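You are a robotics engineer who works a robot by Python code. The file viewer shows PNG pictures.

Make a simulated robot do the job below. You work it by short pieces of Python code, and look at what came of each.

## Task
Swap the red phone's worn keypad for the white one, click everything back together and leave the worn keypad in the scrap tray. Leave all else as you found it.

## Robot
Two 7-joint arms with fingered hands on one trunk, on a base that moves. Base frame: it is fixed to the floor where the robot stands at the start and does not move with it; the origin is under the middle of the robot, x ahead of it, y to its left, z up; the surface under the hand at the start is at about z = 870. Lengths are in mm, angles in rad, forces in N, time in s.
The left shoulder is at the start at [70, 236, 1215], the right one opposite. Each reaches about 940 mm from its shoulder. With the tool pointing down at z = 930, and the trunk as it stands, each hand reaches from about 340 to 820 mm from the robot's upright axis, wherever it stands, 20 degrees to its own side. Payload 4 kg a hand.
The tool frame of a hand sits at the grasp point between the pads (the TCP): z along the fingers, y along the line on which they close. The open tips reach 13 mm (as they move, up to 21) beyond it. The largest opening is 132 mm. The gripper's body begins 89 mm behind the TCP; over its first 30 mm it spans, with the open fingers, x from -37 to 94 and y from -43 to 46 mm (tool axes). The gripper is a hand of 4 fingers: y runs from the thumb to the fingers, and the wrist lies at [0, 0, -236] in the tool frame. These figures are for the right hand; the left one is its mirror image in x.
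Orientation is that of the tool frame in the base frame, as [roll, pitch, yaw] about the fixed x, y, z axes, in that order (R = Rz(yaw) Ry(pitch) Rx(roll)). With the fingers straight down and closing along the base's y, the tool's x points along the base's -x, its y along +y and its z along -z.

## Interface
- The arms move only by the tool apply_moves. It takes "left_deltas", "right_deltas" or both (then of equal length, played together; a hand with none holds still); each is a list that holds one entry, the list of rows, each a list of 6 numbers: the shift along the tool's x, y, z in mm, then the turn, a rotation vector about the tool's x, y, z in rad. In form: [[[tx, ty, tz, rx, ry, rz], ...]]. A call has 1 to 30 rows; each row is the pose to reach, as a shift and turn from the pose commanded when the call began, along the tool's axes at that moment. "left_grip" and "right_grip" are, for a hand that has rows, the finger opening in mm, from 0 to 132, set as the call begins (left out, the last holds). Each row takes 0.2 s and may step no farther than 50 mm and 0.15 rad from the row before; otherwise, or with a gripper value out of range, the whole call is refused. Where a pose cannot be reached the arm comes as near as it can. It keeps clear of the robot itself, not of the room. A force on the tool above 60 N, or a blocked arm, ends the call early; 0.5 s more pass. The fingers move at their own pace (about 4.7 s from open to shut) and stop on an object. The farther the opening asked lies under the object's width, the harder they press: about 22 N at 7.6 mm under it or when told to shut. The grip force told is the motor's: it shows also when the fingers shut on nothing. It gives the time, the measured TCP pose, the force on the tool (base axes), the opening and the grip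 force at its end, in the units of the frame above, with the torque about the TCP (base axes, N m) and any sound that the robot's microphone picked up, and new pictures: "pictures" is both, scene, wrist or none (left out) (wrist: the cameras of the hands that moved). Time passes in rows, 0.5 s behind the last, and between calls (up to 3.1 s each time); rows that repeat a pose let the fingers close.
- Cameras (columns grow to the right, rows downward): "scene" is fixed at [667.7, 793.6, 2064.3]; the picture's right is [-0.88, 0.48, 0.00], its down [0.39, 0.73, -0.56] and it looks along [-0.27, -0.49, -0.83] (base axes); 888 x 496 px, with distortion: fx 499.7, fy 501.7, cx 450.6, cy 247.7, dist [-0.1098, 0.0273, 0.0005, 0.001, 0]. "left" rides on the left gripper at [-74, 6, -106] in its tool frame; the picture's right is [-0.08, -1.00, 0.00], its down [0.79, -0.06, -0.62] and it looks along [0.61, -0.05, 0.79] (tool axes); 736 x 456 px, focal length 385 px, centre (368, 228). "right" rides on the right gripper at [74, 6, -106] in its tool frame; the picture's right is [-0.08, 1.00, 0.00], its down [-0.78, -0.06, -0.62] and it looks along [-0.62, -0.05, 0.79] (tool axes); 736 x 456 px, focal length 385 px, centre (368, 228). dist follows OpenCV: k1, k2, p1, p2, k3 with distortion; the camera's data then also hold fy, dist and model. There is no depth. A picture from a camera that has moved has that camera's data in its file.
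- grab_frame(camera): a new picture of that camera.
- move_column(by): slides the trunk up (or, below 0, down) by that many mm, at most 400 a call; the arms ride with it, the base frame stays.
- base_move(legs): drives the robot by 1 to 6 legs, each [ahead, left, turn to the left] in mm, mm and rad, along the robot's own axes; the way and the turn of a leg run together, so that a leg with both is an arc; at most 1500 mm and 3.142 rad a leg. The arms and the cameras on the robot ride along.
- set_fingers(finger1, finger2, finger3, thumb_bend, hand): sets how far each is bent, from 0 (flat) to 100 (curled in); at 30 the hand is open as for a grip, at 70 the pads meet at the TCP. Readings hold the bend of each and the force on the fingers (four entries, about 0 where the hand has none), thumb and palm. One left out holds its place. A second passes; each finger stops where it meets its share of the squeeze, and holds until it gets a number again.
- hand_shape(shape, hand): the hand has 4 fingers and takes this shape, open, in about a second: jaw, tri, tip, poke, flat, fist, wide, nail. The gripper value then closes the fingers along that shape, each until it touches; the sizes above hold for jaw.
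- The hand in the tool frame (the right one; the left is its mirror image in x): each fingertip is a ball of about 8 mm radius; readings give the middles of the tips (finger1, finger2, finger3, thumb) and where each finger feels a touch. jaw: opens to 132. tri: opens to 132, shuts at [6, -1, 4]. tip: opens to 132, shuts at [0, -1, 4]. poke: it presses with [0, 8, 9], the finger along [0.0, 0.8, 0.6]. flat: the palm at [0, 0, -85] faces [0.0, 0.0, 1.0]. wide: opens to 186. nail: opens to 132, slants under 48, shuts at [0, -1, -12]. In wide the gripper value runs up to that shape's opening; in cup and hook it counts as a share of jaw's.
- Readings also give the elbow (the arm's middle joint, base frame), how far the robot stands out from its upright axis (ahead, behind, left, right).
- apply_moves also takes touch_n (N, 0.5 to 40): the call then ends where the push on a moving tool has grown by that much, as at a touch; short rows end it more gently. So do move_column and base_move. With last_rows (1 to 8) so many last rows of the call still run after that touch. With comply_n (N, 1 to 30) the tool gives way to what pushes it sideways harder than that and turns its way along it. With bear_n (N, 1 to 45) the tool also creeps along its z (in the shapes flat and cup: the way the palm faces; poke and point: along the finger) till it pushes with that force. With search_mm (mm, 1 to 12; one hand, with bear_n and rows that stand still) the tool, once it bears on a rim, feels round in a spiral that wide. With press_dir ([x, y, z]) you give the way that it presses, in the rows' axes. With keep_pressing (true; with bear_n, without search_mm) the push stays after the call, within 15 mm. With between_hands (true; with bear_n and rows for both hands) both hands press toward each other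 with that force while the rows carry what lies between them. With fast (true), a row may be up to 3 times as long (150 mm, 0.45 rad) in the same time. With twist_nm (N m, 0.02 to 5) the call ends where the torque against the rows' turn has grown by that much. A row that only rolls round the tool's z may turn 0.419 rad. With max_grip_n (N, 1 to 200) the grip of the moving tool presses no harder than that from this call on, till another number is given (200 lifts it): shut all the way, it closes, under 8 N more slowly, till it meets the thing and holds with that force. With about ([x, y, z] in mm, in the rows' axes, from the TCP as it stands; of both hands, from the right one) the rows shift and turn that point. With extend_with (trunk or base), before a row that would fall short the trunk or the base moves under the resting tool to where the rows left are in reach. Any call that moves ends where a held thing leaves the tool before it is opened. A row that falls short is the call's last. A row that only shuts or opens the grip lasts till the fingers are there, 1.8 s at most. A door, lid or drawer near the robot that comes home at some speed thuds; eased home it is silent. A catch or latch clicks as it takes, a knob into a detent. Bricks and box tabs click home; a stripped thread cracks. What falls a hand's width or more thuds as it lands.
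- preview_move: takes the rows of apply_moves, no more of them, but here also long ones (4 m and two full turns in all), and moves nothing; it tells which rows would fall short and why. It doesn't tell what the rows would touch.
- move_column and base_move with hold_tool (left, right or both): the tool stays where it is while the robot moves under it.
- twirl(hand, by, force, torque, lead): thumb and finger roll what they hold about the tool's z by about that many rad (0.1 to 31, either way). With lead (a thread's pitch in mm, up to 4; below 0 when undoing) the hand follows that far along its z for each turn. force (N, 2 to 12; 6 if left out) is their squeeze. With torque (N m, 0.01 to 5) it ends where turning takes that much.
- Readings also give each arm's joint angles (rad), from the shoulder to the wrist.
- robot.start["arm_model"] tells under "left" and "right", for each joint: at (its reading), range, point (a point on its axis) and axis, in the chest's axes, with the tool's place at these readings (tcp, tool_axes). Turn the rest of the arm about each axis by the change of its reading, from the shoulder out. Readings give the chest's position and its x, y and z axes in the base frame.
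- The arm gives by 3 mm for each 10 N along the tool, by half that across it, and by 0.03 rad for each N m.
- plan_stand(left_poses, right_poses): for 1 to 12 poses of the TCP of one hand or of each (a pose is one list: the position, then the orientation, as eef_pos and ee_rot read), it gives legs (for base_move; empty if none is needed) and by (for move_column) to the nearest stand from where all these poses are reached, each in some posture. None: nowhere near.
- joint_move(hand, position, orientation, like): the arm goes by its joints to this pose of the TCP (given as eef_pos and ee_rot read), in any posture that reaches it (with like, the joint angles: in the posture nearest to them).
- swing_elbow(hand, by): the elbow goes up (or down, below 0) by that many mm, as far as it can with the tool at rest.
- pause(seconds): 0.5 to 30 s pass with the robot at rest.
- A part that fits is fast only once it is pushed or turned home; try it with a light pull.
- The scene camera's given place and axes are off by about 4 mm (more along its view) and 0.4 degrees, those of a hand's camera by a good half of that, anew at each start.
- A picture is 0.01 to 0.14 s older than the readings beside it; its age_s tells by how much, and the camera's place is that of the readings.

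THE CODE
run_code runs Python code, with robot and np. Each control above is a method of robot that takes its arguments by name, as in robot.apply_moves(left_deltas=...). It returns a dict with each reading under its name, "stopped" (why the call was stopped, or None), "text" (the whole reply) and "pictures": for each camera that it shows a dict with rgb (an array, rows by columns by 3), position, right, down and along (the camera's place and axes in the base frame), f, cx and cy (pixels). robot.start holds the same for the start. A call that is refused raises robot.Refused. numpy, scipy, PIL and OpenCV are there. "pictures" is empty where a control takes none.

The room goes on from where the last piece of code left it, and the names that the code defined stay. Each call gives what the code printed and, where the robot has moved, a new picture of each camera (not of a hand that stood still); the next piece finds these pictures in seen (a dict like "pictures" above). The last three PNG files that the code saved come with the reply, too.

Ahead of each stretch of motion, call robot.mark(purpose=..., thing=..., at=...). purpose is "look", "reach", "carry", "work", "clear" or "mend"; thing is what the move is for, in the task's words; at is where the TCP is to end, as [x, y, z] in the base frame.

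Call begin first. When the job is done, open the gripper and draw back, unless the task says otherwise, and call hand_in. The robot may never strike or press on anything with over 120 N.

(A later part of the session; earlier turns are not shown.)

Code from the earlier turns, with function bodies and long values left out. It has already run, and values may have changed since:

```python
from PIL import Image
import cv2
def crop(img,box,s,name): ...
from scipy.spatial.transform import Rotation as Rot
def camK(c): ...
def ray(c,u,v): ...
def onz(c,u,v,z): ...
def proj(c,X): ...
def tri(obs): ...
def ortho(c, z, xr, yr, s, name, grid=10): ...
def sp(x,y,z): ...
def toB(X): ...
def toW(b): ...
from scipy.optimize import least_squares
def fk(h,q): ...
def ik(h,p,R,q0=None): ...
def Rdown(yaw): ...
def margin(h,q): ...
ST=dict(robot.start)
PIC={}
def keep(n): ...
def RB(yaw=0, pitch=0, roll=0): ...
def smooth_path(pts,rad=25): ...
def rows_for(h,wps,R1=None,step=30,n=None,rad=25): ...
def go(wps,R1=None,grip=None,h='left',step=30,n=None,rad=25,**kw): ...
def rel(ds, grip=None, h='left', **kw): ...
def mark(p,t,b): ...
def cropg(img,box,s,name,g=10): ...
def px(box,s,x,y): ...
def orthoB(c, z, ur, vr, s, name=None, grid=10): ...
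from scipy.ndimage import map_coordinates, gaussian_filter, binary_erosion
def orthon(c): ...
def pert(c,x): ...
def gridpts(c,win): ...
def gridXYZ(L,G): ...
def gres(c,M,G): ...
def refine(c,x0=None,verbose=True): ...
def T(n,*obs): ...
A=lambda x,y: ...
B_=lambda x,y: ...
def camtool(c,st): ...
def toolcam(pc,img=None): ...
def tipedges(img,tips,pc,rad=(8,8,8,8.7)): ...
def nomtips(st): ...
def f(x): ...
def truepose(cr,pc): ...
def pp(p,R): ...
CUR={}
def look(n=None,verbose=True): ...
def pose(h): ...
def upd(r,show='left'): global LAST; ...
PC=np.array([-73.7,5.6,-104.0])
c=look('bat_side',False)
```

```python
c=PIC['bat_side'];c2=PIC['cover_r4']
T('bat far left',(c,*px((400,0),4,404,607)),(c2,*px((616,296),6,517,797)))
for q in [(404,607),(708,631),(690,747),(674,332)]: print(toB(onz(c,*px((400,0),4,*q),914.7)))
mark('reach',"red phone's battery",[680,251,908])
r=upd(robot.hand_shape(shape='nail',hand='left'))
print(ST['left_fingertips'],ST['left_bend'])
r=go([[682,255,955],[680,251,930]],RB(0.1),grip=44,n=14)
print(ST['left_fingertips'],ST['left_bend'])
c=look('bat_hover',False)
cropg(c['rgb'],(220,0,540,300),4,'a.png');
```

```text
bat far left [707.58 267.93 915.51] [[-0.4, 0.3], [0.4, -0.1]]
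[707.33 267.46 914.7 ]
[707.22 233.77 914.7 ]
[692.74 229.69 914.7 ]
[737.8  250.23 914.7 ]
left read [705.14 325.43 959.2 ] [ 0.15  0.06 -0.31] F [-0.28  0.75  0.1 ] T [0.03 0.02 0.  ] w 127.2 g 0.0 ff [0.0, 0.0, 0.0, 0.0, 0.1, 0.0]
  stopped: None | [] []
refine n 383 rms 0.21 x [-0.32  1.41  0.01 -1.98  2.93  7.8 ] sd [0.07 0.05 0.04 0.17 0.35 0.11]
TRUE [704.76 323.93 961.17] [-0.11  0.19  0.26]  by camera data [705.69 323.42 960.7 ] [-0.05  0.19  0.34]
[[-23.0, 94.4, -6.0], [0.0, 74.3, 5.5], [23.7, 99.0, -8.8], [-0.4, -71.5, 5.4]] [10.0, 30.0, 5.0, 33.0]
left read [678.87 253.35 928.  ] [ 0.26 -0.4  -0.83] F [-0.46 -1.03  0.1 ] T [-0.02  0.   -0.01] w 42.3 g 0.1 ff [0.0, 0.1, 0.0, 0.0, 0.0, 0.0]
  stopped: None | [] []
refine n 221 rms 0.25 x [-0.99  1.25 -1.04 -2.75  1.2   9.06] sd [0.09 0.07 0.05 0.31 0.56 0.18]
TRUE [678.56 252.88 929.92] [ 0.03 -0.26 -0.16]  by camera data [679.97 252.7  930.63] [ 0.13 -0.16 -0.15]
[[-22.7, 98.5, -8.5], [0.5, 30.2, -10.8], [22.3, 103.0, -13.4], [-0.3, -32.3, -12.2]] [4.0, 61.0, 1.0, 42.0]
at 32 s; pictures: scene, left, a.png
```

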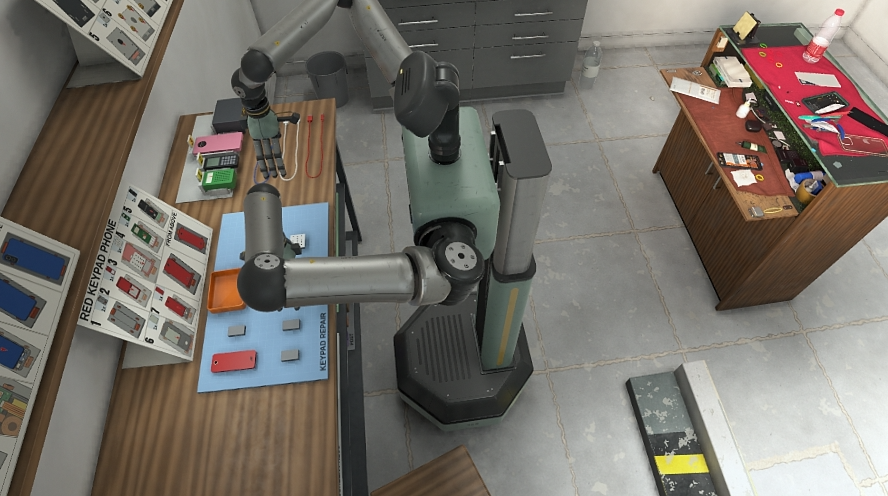

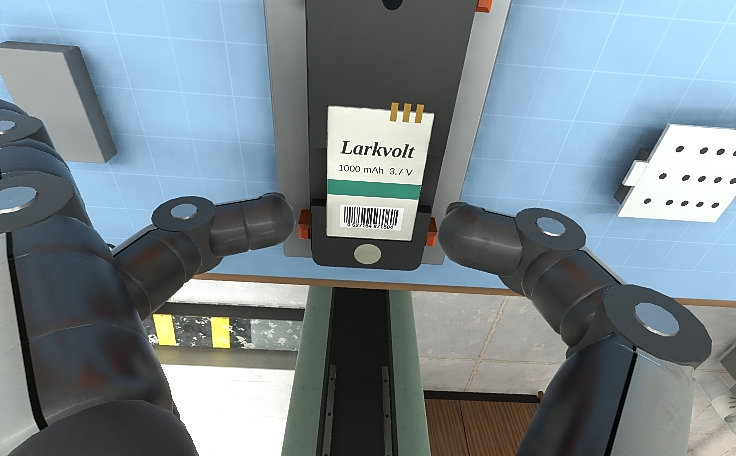

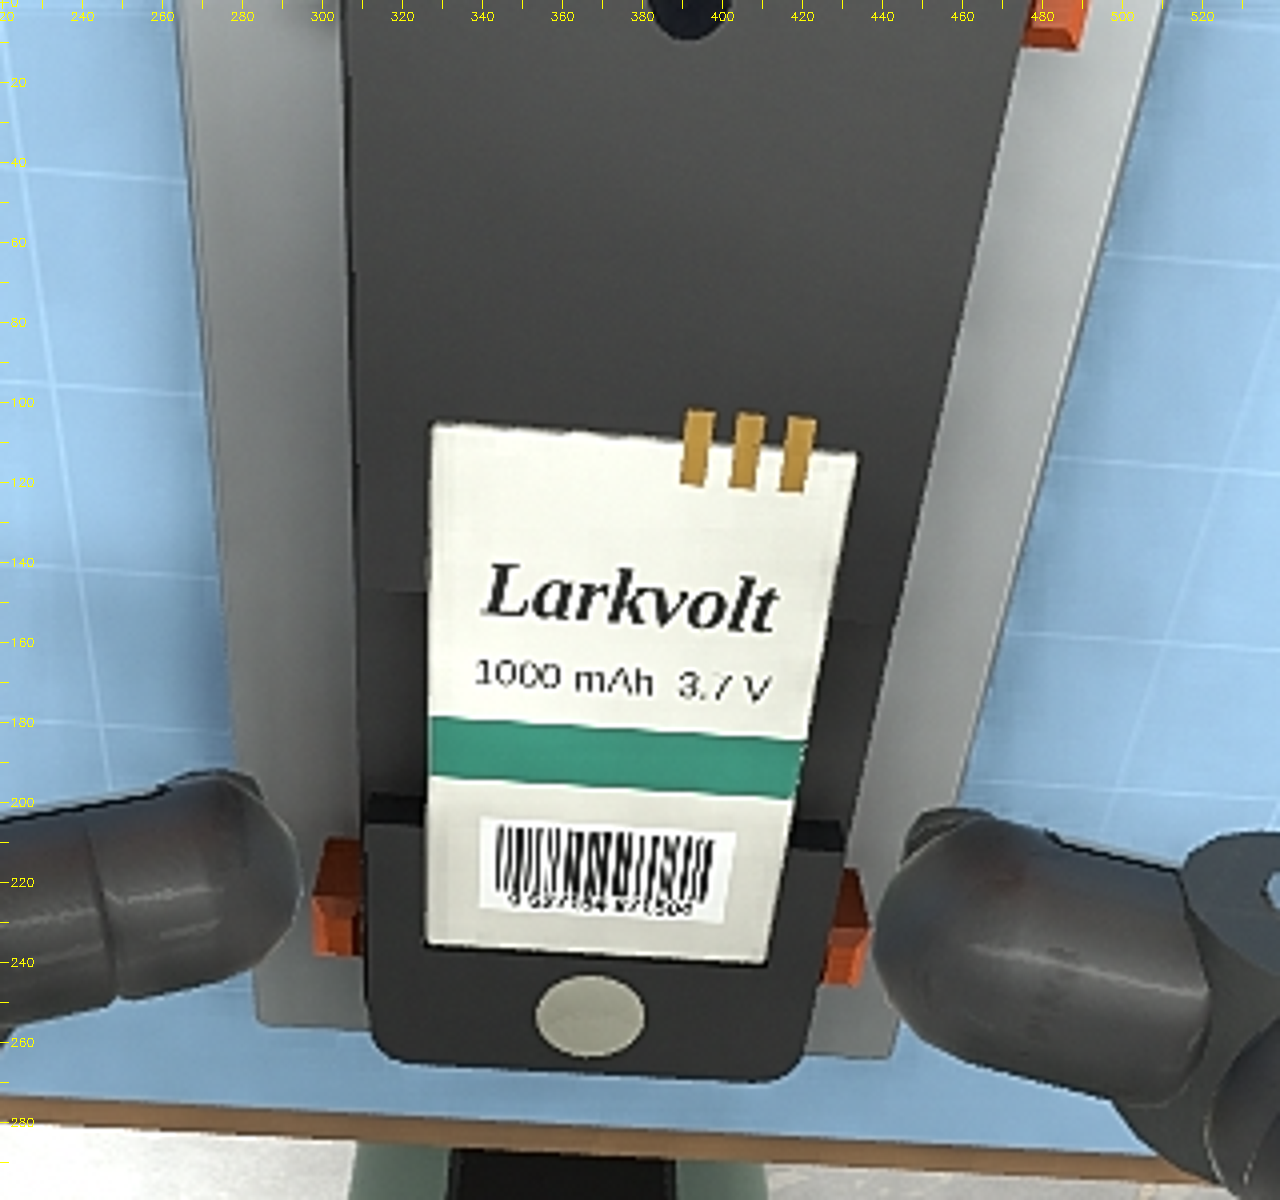

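```python
c=PIC['bat_hover'];cs=PIC['bat_side'];c2=PIC['cover_r4']
H_=lambda x,y:(c,*px((220,0),4,x,y));S_=lambda x,y:(cs,*px((400,0),4,x,y));F_=lambda x,y:(c2,*px((616,296),6,x,y))
T('bat fl',H_(433,423),S_(404,607),F_(517,797));T('bat fr',H_(858,453),S_(708,631))
T('notch far left top',H_(366,589),F_(368,861))
for n,q,z in [('bat nl',(426,943),915.3),('bat nr',(765,965),915.3),('notch near top l',(368,820),914.7),('notch near top r',(843,850),914.7),('notch far r',(878,623),914.7)]: print(n,toB(onz(*H_(*q),z)))
for z in (911,910,909): print(z,toB(onz(*H_(372,793),z)),toB(onz(*H_(838,822),z)),toB(onz(*F_(338,806),z)))
Image.fromarray(np.hstack([np.clip(orthoB(k,914.7,(625,760),(215,285),7).astype(float)*1.8,0,255).astype(np.uint8) for k in (cs,c)])).save('a.png')
cropg(np.clip(c['rgb']*1.6,0,255).astype(np.uint8),(140,170,600,300),3,'b.png');
```

```text
bat fl [707.41 267.73 915.34] [[-0.3, -0.1], [-0.2, 0.5], [0.3, -0.3]]
bat fr [707.27 233.85 914.83] [[0.0, -0.0], [-0.0, 0.0]]
notch far left top [692.7  273.07 914.99] [[0.2, -0.3], [-0.1, 0.1]]
bat nl [654.78 267.77 915.3 ]
bat nr [654.48 233.8  915.3 ]
notch near top l [668.76 273.37 914.7 ]
notch near top r [668.66 228.29 914.7 ]
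notch far r [692.53 229.43 914.7 ]
911 [669.35 273.41 911.  ] [669.35 228.42 911.  ] [695.09 274.78 911.  ]
910 [668.68 273.53 910.  ] [668.68 228.18 910.  ] [693.05 272.93 910.  ]
909 [668.01 273.66 909.  ] [668.01 227.94 909.  ] [691.   271.08 909.  ]
at 32 s; pictures: a.png, b.png
```

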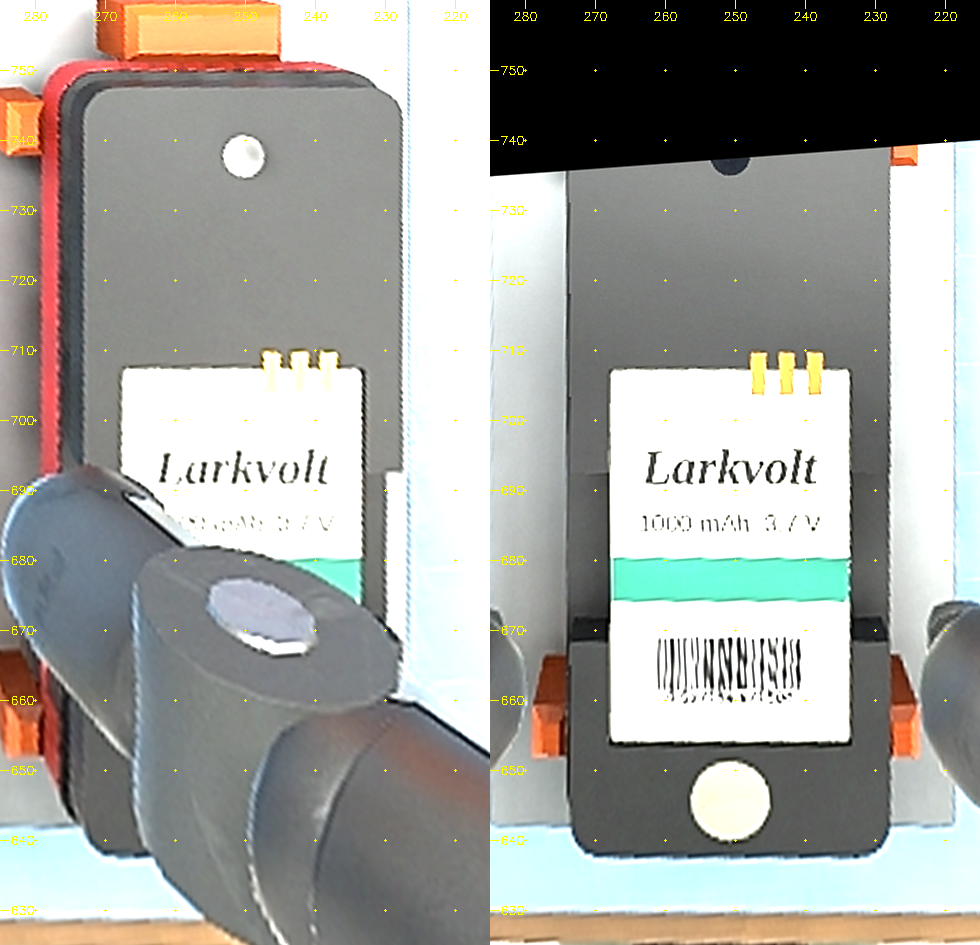

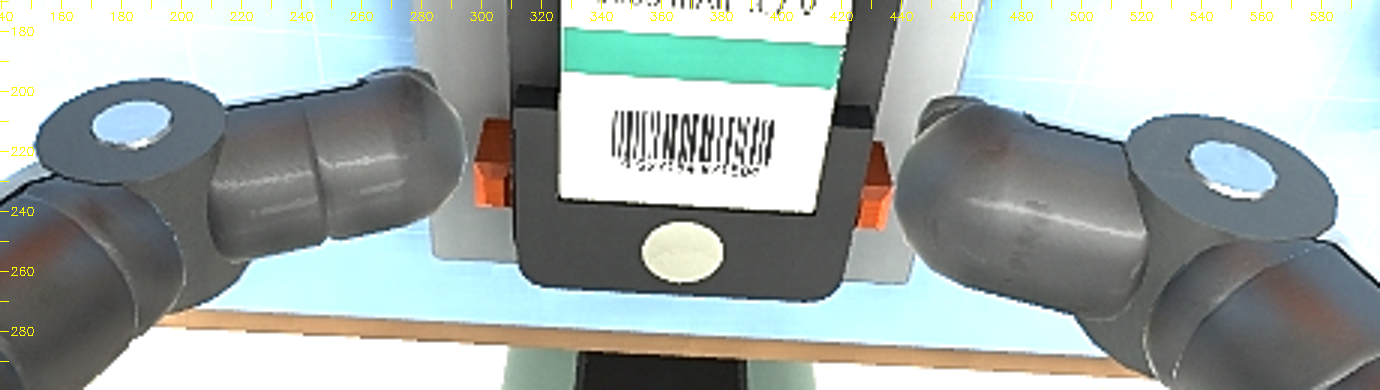

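```python
tc=toolcam(PC)
def onx(u,v,x):
    p,r_=ray(tc,u,v);return p+r_*(x-p[0])/r_[0]
for q in [(275,192),(284,197),(294,218),(458,201),(447,210),(437,230)]: print(q,onx(*q,0),onx(*q,-3),onx(*q,-5))
mark('reach',"red phone's battery",[680.8,251.7,907.5])
p=toB(CUR['p']);d=np.array([680.8,251.7])-p[:2]
r=rel([[d[0]*f,d[1]*f,z-p[2],0,0,.2*f] for f,z in ((.5,926),(1,921),(1,917))],grip=38)
print(ST['left_fingertips'])
look('bat_pre0',False);
```

```text
(275, 192) [ 0.   31.82  7.08] [-3.   30.76  2.56] [-5.   30.04 -0.46]
(284, 197) [ 0.   28.31  4.4 ] [-3.   27.38 -0.01] [-5.   26.77 -2.96]
(294, 218) [ 0.   23.25 -6.93] [ -3.    22.53 -10.88] [ -5.    22.05 -13.52]
(458, 201) [  0.   -31.95   8.87] [ -3.   -30.42   4.28] [ -5.   -29.41   1.22]
(447, 210) [  0.   -27.04   2.86] [ -3.   -25.71  -1.49] [ -5.   -24.82  -4.39]
(437, 230) [  0.   -21.96  -8.59] [ -3.   -20.84 -12.48] [ -5.   -20.09 -15.06]
left read [681.62 252.04 914.4 ] [ 0.21 -0.34 -0.83] F [-0.56  0.64 -0.3 ] T [ 0.06  0.02 -0.03] w 38.0 g 0.0 ff [0.0, 0.1, 0.1, 0.0, 0.1, 0.0]
  stopped: None | [] []
refine n 209 rms 0.27 x [-0.16  1.62  1.37 -2.12 -0.62  9.38] sd [0.08 0.07 0.05 0.32 0.56 0.21]
TRUE [681.4  251.75 918.08] [ 0.05 -0.22 -0.18]  by camera data [681.8  251.15 916.51] [ 0.11 -0.02 -0.19]
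[[-22.9, 102.8, -11.9], [0.1, 27.2, -10.4], [22.8, 100.8, -11.0], [-0.1, -28.7, -12.0]]
at 33 s; pictures: scene, left
```

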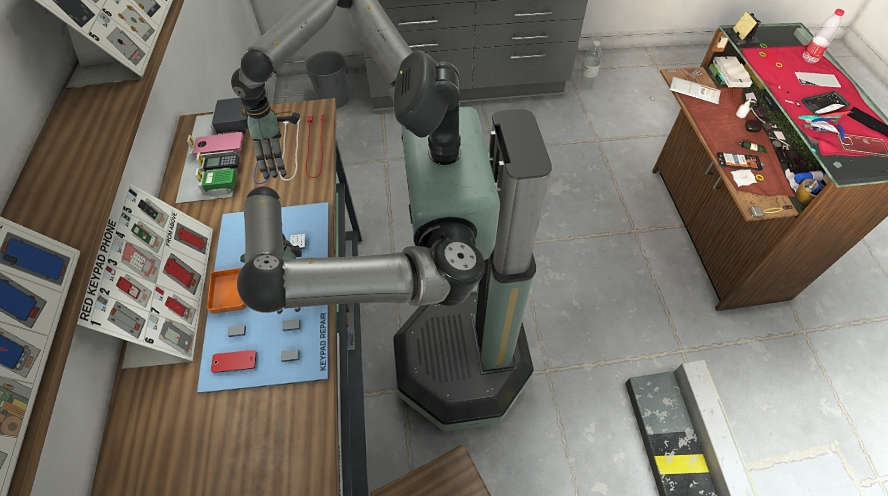

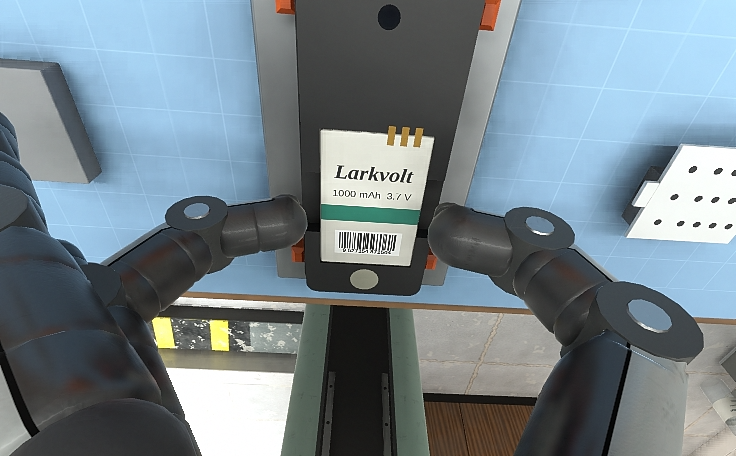

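```python
r=rel([[-.5,0,-z] for z in (3,6,8,9,10,11,12,13)],grip=35,touch_n=2.0)
print(ST['left_fingertips'])
c=look('bat_pre',False);cropg(np.clip(c['rgb']*1.6,0,255).astype(np.uint8),(240,130,500,320),5,'b.png');
```

```text
left read [681.58 252.13 905.2 ] [ 0.32 -0.46 -0.71] F [ 0.05  0.44 -0.3 ] T [-0.02 -0.02 -0.04] w 35.4 g 0.0 ff [0.1, 0.0, 0.0, 0.1, 0.1, 0.1]
  stopped: stopped in row 7 (left hand): the force on the tool changed by as much as was asked; the commanded pose now lies on the row's line, as far along as the tool got | ["stopped in row 7 (left hand): the force on the tool changed by as much as was asked; the commanded pose now lies on the row's line, as far along as the tool got"] []
refine n 181 rms 0.28 x [ 0.7   0.73  0.93 -2.96  2.02  8.84] sd [0.08 0.08 0.04 0.35 0.55 0.23]
TRUE [682.14 251.56 907.48] [ 0.04 -0.19 -0.17]  by camera data [681.95 251.91 906.16] [ 0.16 -0.14 -0.15]
[[-22.7, 103.0, -13.3], [0.1, 25.4, -10.2], [23.6, 100.0, -10.3], [0.2, -27.0, -12.7]]
at 35 s; pictures: scene, left, b.png
```

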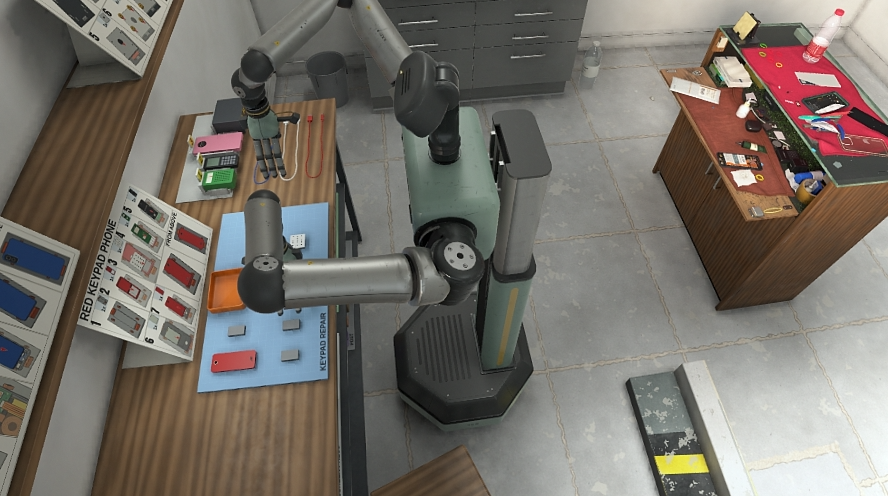

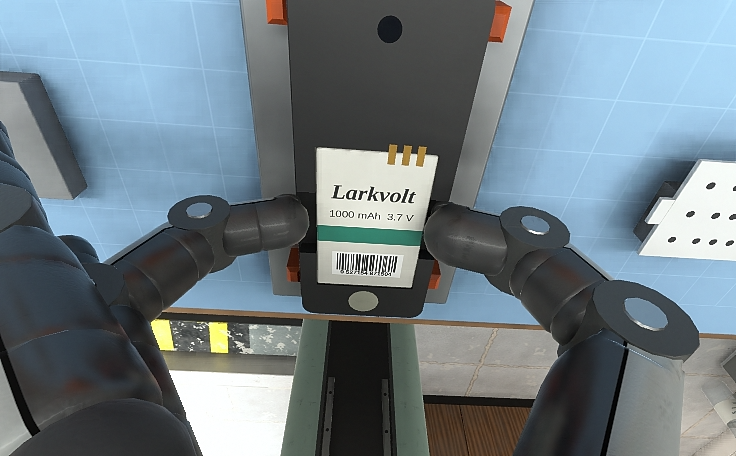

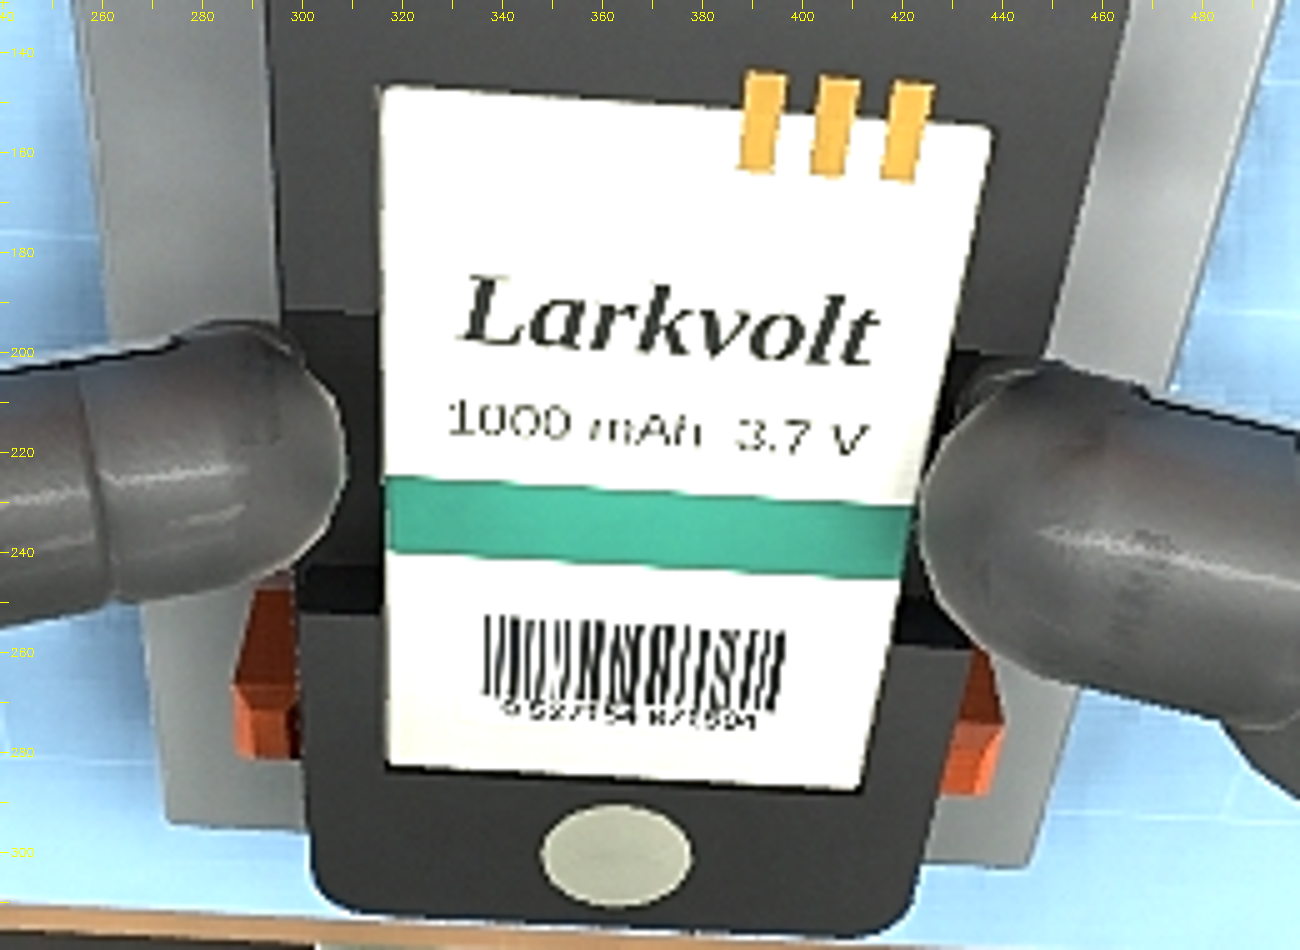

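```python
r=rel([[-.8,0,0]]*5,grip=0,max_grip_n=8,bear_n=3)
print(ST['left_fingertips'])
c=look('bat_grip',False);cropg(np.clip(c['rgb']*1.6,0,255).astype(np.uint8),(240,130,500,320),5,'b.png');
```

```text
left read [681.13 251.64 905.2 ] [ 0.32 -0.46 -0.71] F [1.03 0.39 2.  ] T [-0.01 -0.    0.02] w 28.6 g 4.8 ff [0.0, 4.8, 0.0, 0.1, 4.9, 0.0]
  stopped: None | [] [('left_touch', [None, [-0.4, 15.7, -7.6], None, [0.0, -18.1, -7.7]])]
refine n 179 rms 0.28 x [ 1.19  0.57  0.55 -1.32  1.5   8.9 ] sd [0.09 0.09 0.04 0.4  0.61 0.27]
TRUE [681.45 251.11 907.41] [ 0.05 -0.18 -0.18]  by camera data [680.72 251.45 906.52] [ 0.07 -0.1  -0.17]
[[-22.4, 90.0, -2.8], [-0.2, 21.3, -11.1], [22.7, 90.4, -2.2], [0.8, -25.3, -13.4]]
at 37 s; pictures: scene, left, b.png
```

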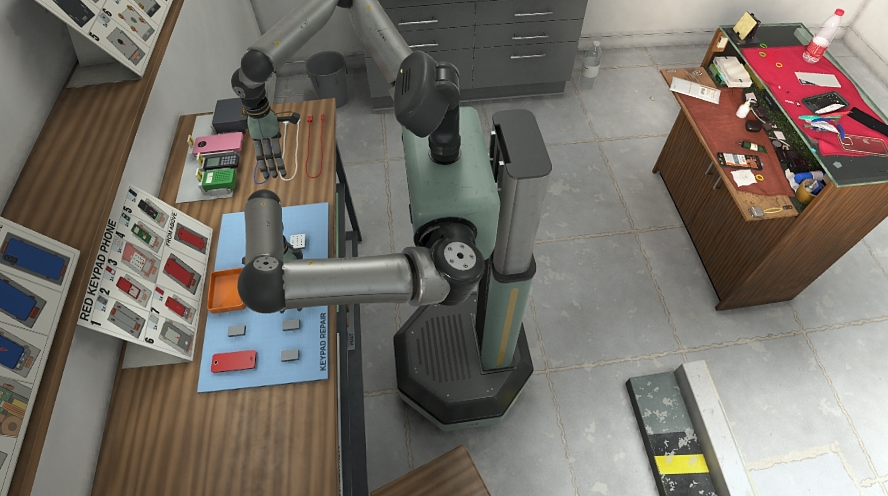

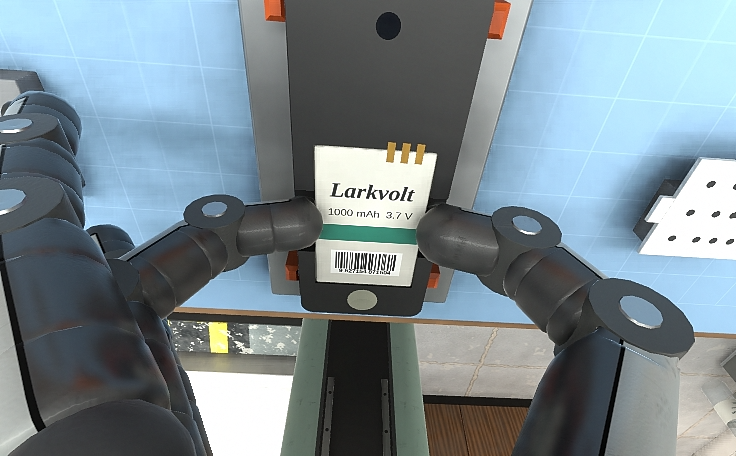

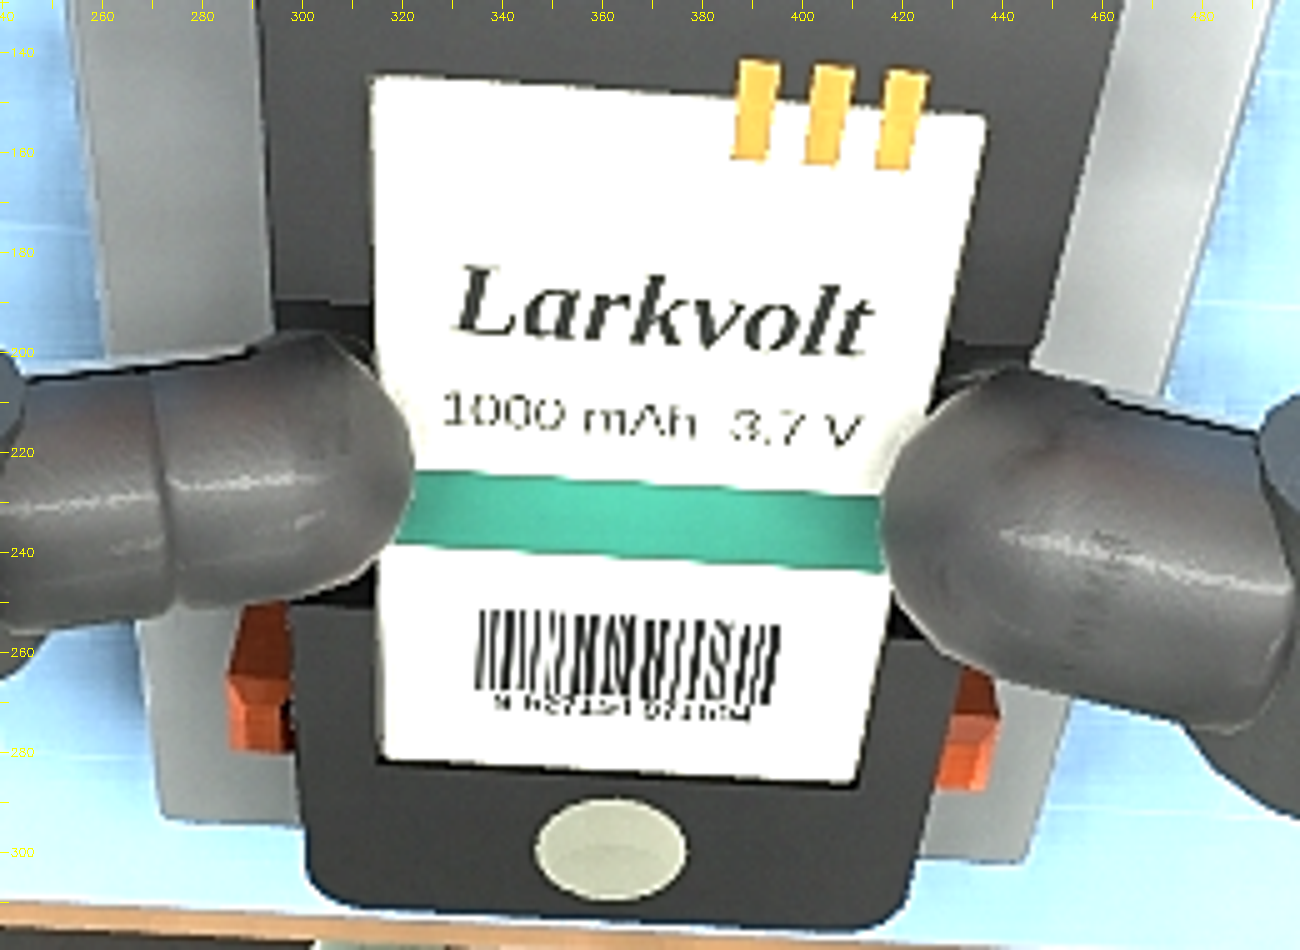

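```python
r=rel([[0,0,0]]*3,grip=0,max_grip_n=16,bear_n=5)
print(ST['left_fingertips'])
c=look('bat_grip',False);cropg(np.clip(c['rgb']*2.2,0,255).astype(np.uint8),(270,170,470,280),7,'b.png');
```

```text
left read [681.22 251.68 905.  ] [ 0.32 -0.46 -0.71] F [-0.12  0.6   4.6 ] T [-0.08 -0.02  0.  ] w 28.6 g 4.5 ff [0.0, 5.4, 0.0, 0.1, 5.6, 0.0]
  stopped: None | [] [('left_touch', [None, [0.0, 16.6, -8.1], None, [0.6, -17.6, -7.9]])]
refine n 180 rms 0.29 x [ 0.87  0.68  0.65 -1.52  0.87  9.08] sd [0.09 0.09 0.05 0.41 0.62 0.27]
TRUE [681.26 251.12 907.23] [ 0.02 -0.25 -0.16]  by camera data [680.78 251.39 906.28] [ 0.05 -0.13 -0.16]
[[-22.8, 92.9, -4.0], [-0.2, 21.3, -11.1], [23.5, 92.7, -3.8], [0.8, -25.3, -13.4]]
at 38 s; pictures: scene, b.png
```

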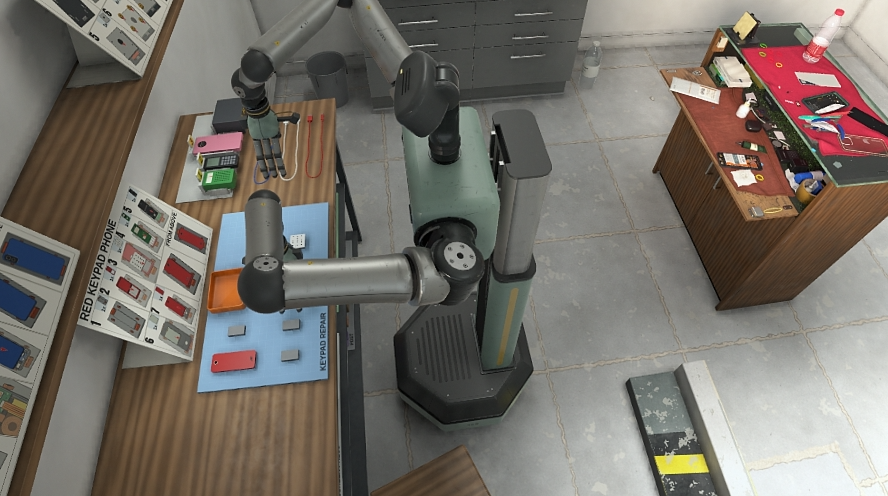

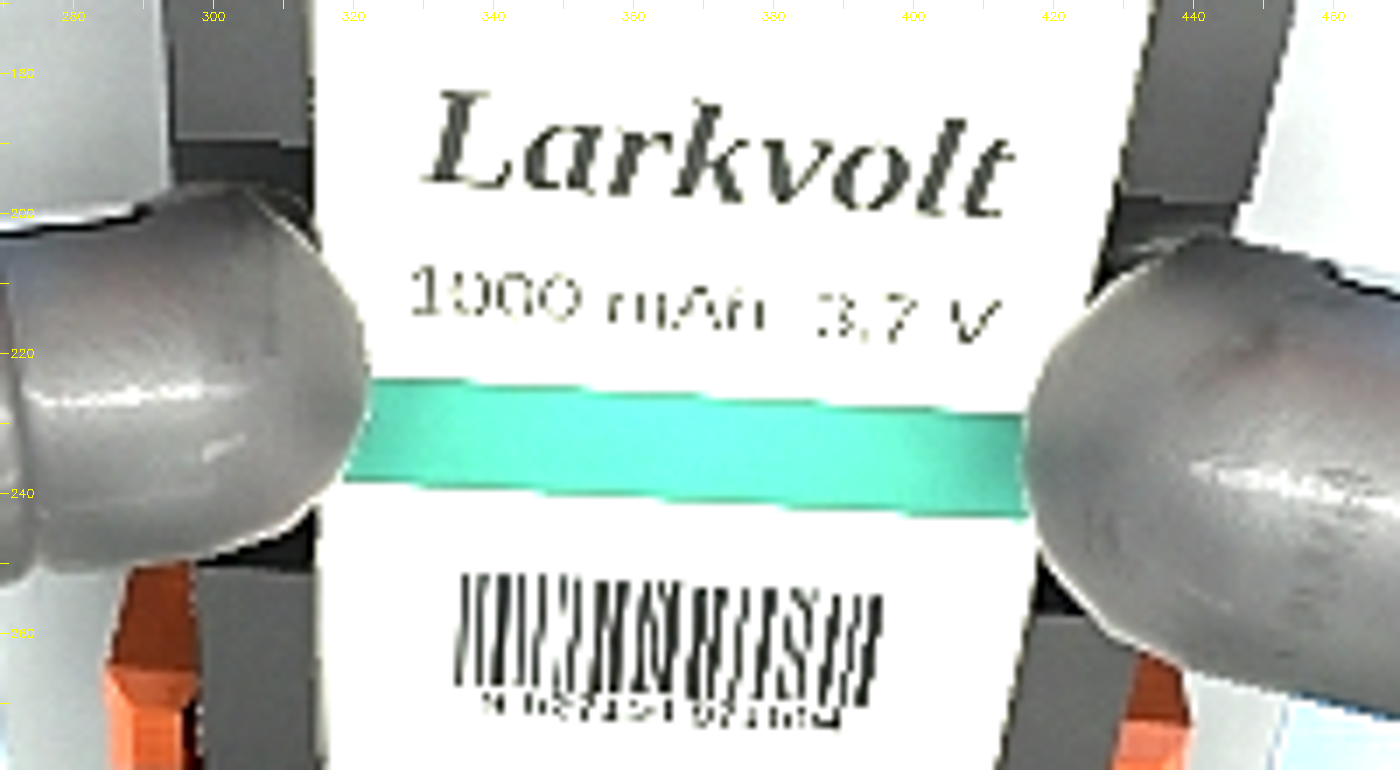

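```python
mark('work',"red phone's battery",[681,251.2,925])
r=rel([[0,0,z] for z in (.8,1.6,2.4,3.2)])
print(ST['left_fingertips'])
c=look('bat_pull',False);cropg(np.clip(c['rgb']*2.2,0,255).astype(np.uint8),(270,170,470,280),7,'b.png');
```

```text
left read [680.26 251.1  907.1 ] [ 0.32 -0.46 -0.71] F [ 1.71 -0.85  1.7 ] T [ 0.01 -0.02  0.01] w 27.9 g 5.2 ff [0.0, 3.6, 0.0, 0.1, 3.9, 0.0]
  stopped: None | [] [('left_touch', [None, [-1.3, 16.3, -6.2], None, [0.7, -18.7, -6.6]])]
refine n 183 rms 0.3 x [ 0.22  1.18  0.66 -1.36  4.4   9.2 ] sd [0.09 0.09 0.05 0.42 0.64 0.27]
TRUE [681.42 251.16 908.05] [ 0.07 -0.16 -0.18]  by camera data [681.95 250.91 906.83] [ 0.09 -0.24 -0.18]
[[-22.8, 92.9, -4.0], [-0.2, 21.3, -11.1], [23.1, 91.7, -3.5], [-0.2, -23.5, -12.7]]
at 39 s; pictures: scene, b.png
```

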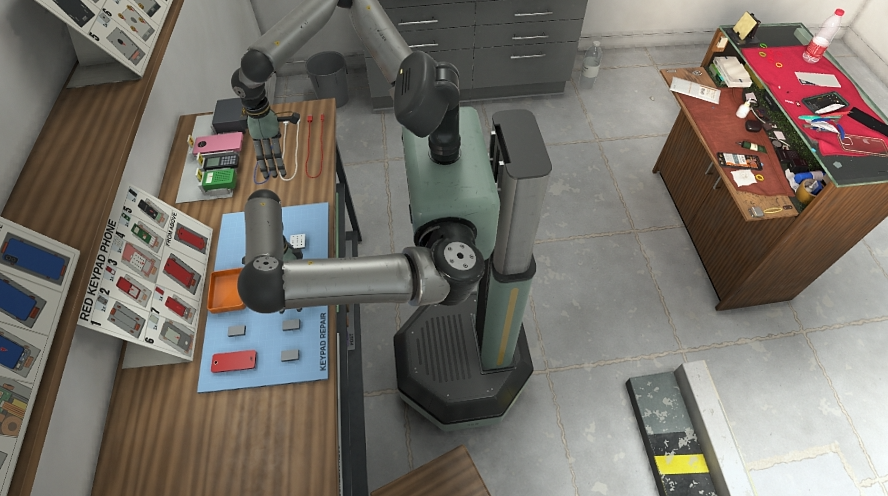

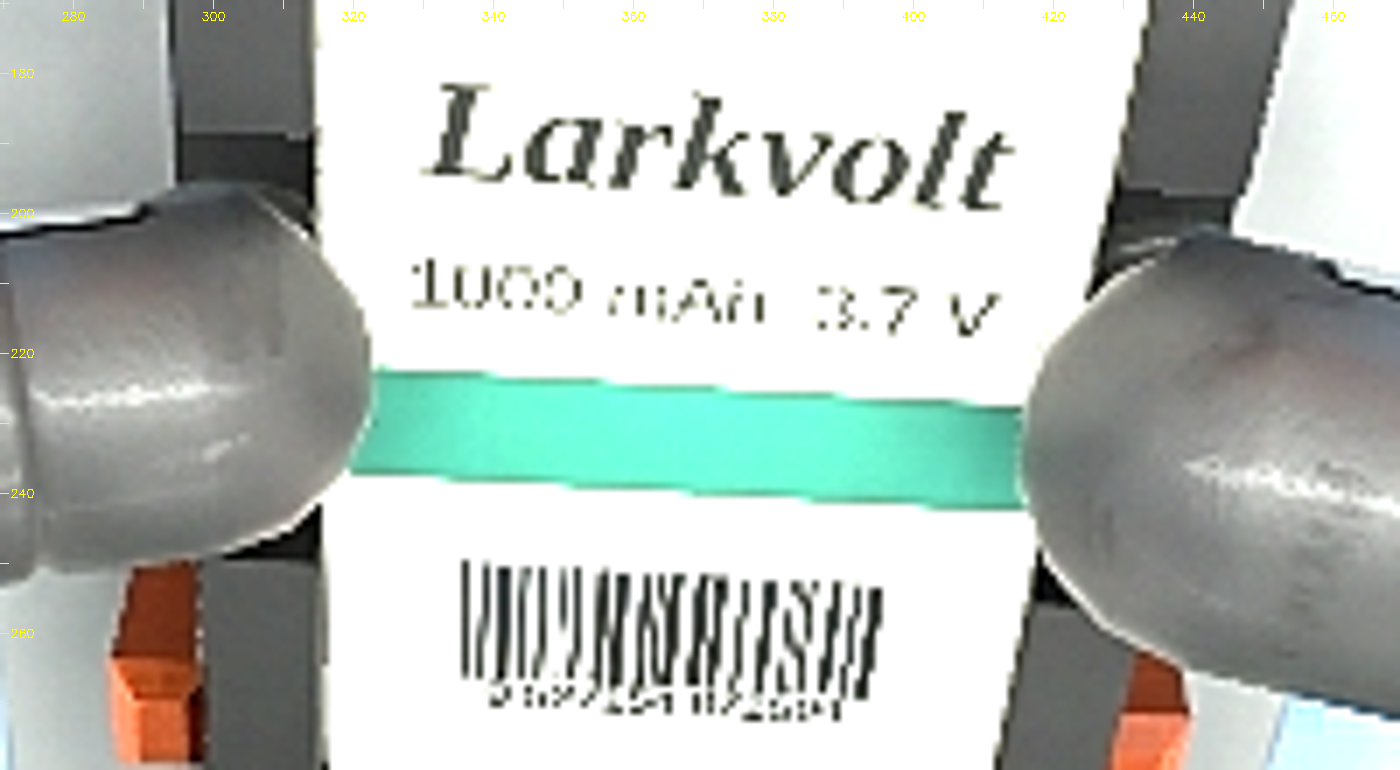

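```python
r=rel([[0,0,z] for z in (.8,1.6,2.4,3.2,4.0)])
print(ST['left_fingertips'])
c=look('bat_pull2',False);cropg(np.clip(c['rgb']*2.2,0,255).astype(np.uint8),(270,170,470,280),7,'b.png');
```

```text
left read [681.89 251.61 910.8 ] [ 0.32 -0.46 -0.71] F [-0.72 -0.92 -0.3 ] T [-0.03  0.02  0.03] w 25.8 g 12.6 ff [0.0, 9.6, 0.1, 0.1, 9.6, 0.0]
  stopped: None | ['heard: pop'] [('left_touch', [None, [-1.3, 16.5, -2.8], None, [1.5, -18.1, -2.5]])]
refine n 189 rms 0.28 x [-0.53  1.13  0.58 -1.13  2.71  8.14] sd [0.09 0.09 0.05 0.39 0.62 0.25]
TRUE [681.25 251.21 912.3 ] [ 0.03 -0.22 -0.18]  by camera data [682.36 250.91 911.28] [ 0.04 -0.21 -0.12]
[[-22.9, 89.0, -2.1], [-0.2, 21.3, -11.1], [23.5, 93.6, -4.7], [-0.4, -24.4, -12.1]]
at 40 s; pictures: scene, left, b.png
```

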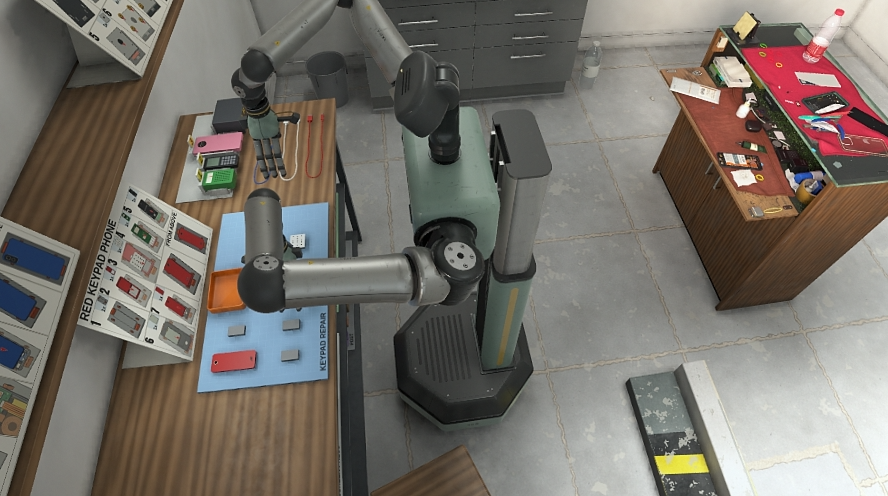

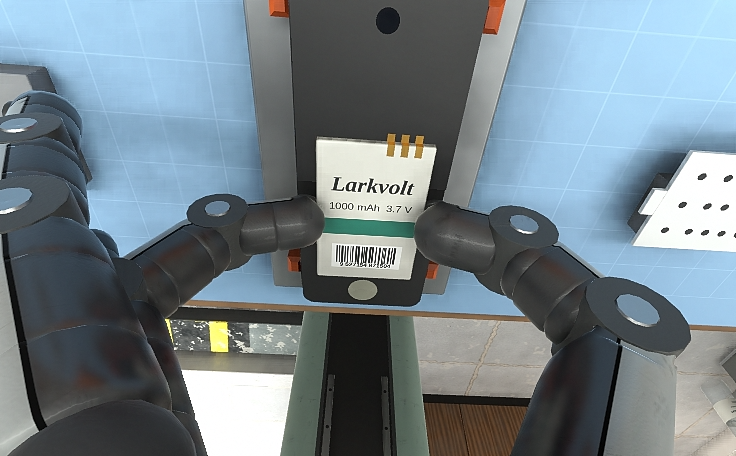

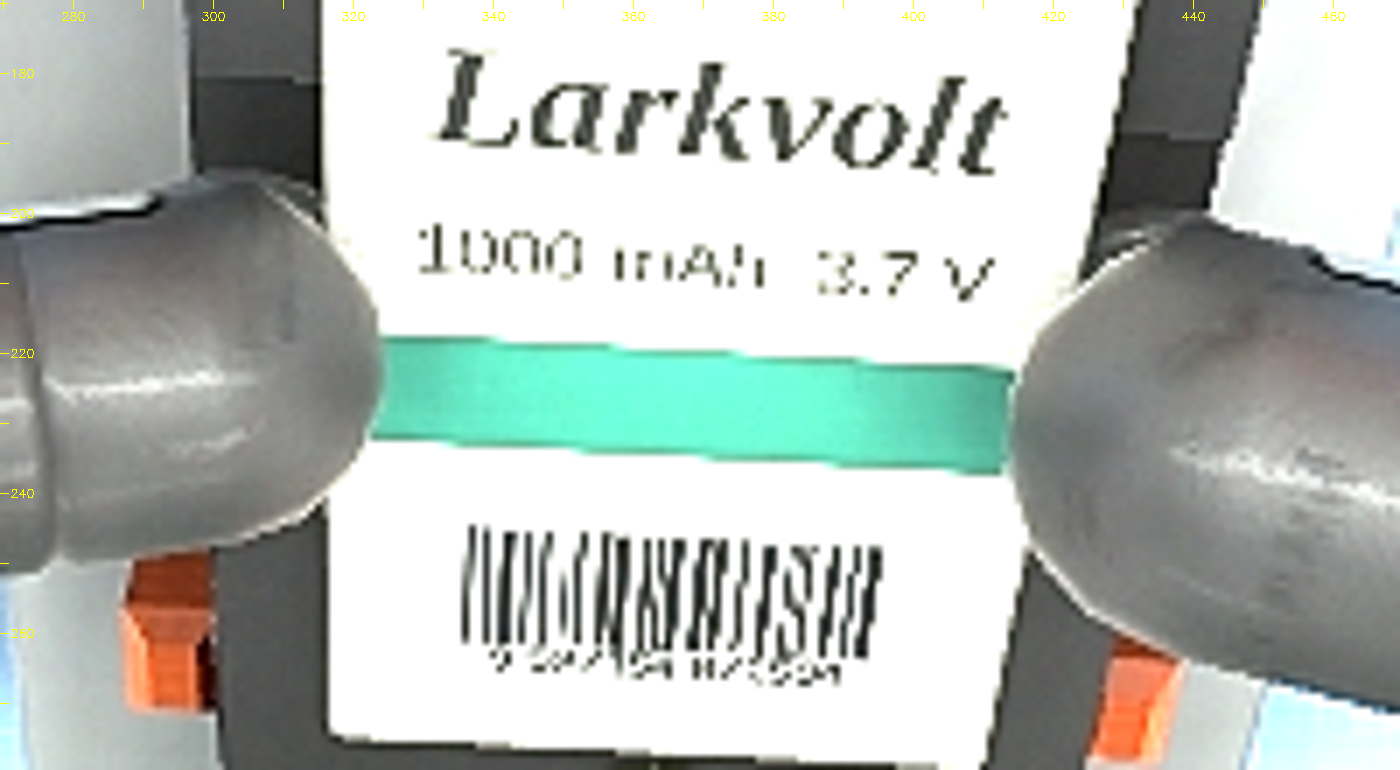

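```python
mark('carry',"red phone's battery",[689,376,890])
r=go([[681.25,251.2,935],[689,376,930],[689,376,899]],RB(-45),step=25,n=12,rad=14)
print(ST['left_fingertips'])
c=look('bat_r1',False)
```

```text
left read [689.53 377.37 898.  ] [  0.32   0.17 -45.17] F [ 0.41  0.05 -0.4 ] T [-0.04  0.01  0.01] w 25.1 g 16.1 ff [0.0, 13.7, 0.0, 0.0, 13.9, 0.1]
  stopped: None | [] [('left_touch', [None, [-1.6, 15.6, -3.6], None, [0.8, -18.0, -3.2]])]
refine n 226 rms 0.29 x [ 0.27  2.55 -0.01 -0.2   2.35  8.11] sd [0.08 0.07 0.05 0.39 0.51 0.27]
TRUE [689.13 377.78 900.34] [  0.05   0.27 -44.74]  by camera data [689.35 375.98 899.89] [ -0.     0.26 -44.68]
[[-23.1, 77.3, 4.4], [-0.2, 21.3, -11.1], [22.3, 85.3, 1.3], [-0.4, -24.4, -12.1]]
at 43 s; pictures: scene, left
```

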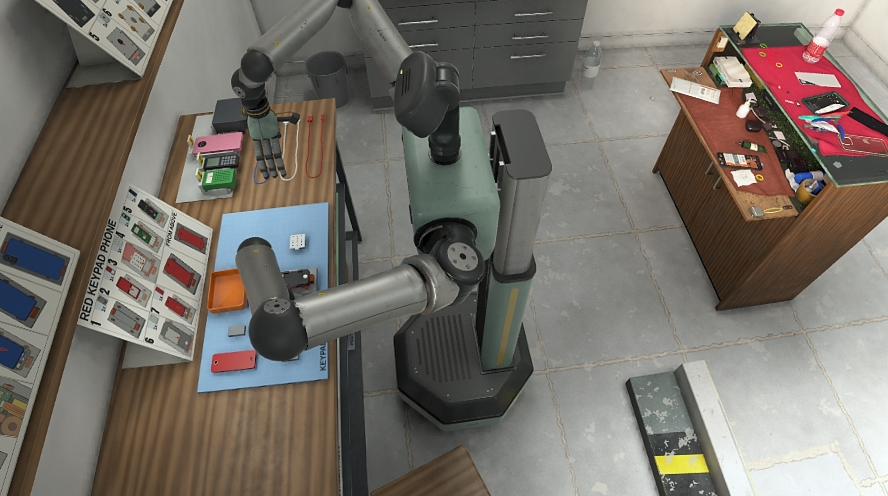

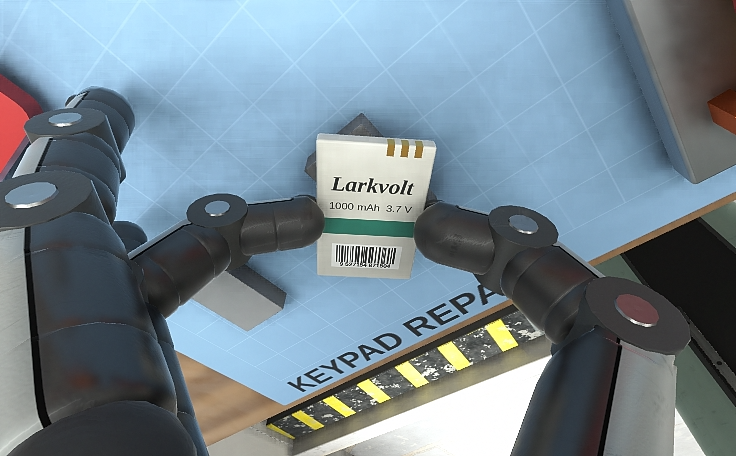

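```python
def P2W(x,pts): # part pose x=(u,v,z,roll,pitch,yaw deg) in bench frame
    return toW(np.asarray(pts,float)@Rot.from_euler('xyz',np.radians(x[3:6])).as_matrix().T+np.array(x[:3]))
def rect(L,W,z=0,m=2,du=0):
    a,b=L/2,W/2
    return [((a+du,b-m,z),(a+du,-b+m,z)),((a-m+du,-b,z),(-a+m+du,-b,z)),((-a+du,-b+m,z),(-a+du,b-m,z)),((-a+m+du,b,z),(a-m+du,b,z))]
def edgefit(c,segs,x0,chan=lambda im:im.mean(2),free=(1,1,1,1,1,1),wins=(8,4,2),thr=4,name=None,box=None,sc=4,sign=1,verbose=True):
    g=gaussian_filter(chan(c['rgb'].astype(float)),0.6);x=np.array(x0,float);fr=np.array(free,bool)
    pts=[];dirs=[]
    for a,b in segs:
        a,b=np.array(a,float),np.array(b,float);n=max(2,int(np.linalg.norm(b-a)/1.2))
        for t in np.linspace(0,1,n): pts.append(a+(b-a)*t);dirs.append((b-a)/np.linalg.norm(b-a))
    pts=np.array(pts);dirs=np.array(dirs)
    for win in wins:
        q=proj(c,P2W(x,pts));t=proj(c,P2W(x,pts+dirs*.5))-q;t/=np.linalg.norm(t,axis=1)[:,None]
        n=np.stack([-t[:,1],t[:,0]],1)  # points inward for clockwise outlines
        o=np.arange(-win-.5,win+.51,.25);S=q[:,None]+o[None,:,None]*n[:,None]
        pr=map_coordinates(g,[S[...,1],S[...,0]],order=1,mode='nearest');gr=gaussian_filter(np.gradient(pr,axis=1)*4,(0,1.5))
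        gr=np.abs(gr) if sign==0 else gr*sign
        m=gr.argmax(1);ok=(gr.max(1)>thr)&(m>0)&(m<len(o)-1)&(q[:,0]>2)&(q[:,0]<733)&(q[:,1]>2)&(q[:,1]<453)
        e=q+o[m][:,None]*n
        def f(y):
            z=x.copy();z[fr]=y;return ((proj(c,P2W(z,pts[ok]))-e[ok])*n[ok]).sum(1)
        s=least_squares(f,x[fr],loss='cauchy' if win<5 else 'soft_l1',f_scale=.4);x[fr]=s.x
    if verbose: print('fit',x,'n',ok.sum(),'/',len(ok),'med',round(np.median(np.abs(s.fun)),2))
    if name:
        q=proj(c,P2W(x,pts))
        if box is None: box=(max(0,int(q[:,0].min())-30),max(0,int(q[:,1].min())-25),min(736,int(q[:,0].max())+30),min(456,int(q[:,1].max())+25))
        im=cropg(c['rgb'],box,sc,None)
        for a in q: cv2.circle(im,(int((a[0]+.5-box[0])*sc),int((a[1]+.5-box[1])*sc)),1,(255,0,255),-1)
        Image.fromarray(im).save(name)
    return x
BAT=rect(53,34)
for k in ('bat_hover','bat_pre0','bat_pre'): edgefit(PIC[k],BAT,[680.9,250.75,915.2,0,0,0])
edgefit(PIC['bat_pull2'],BAT,[680.9,250.75,917.2,0,0,0])
x=edgefit(PIC['bat_r1'],BAT,[688.5,377.7,905.3,0,0,-44.6],name='a.png')
```

```text
fit [680.65 250.8  914.72  -0.4   -0.2    0.05] n 126 / 130 med 0.23
fit [680.74 250.75 914.73   0.06   0.08  -0.01] n 125 / 130 med 0.02
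fit [680.67 250.74 914.61  -0.     0.24   0.02] n 126 / 130 med 0.23
fit [680.89 250.75 916.74   0.31  -0.03  -0.14] n 110 / 130 med 0.03
fit [689.59 376.56 904.89   0.82   3.27 -44.62] n 102 / 130 med 0.21
at 43 s; pictures: a.png
```

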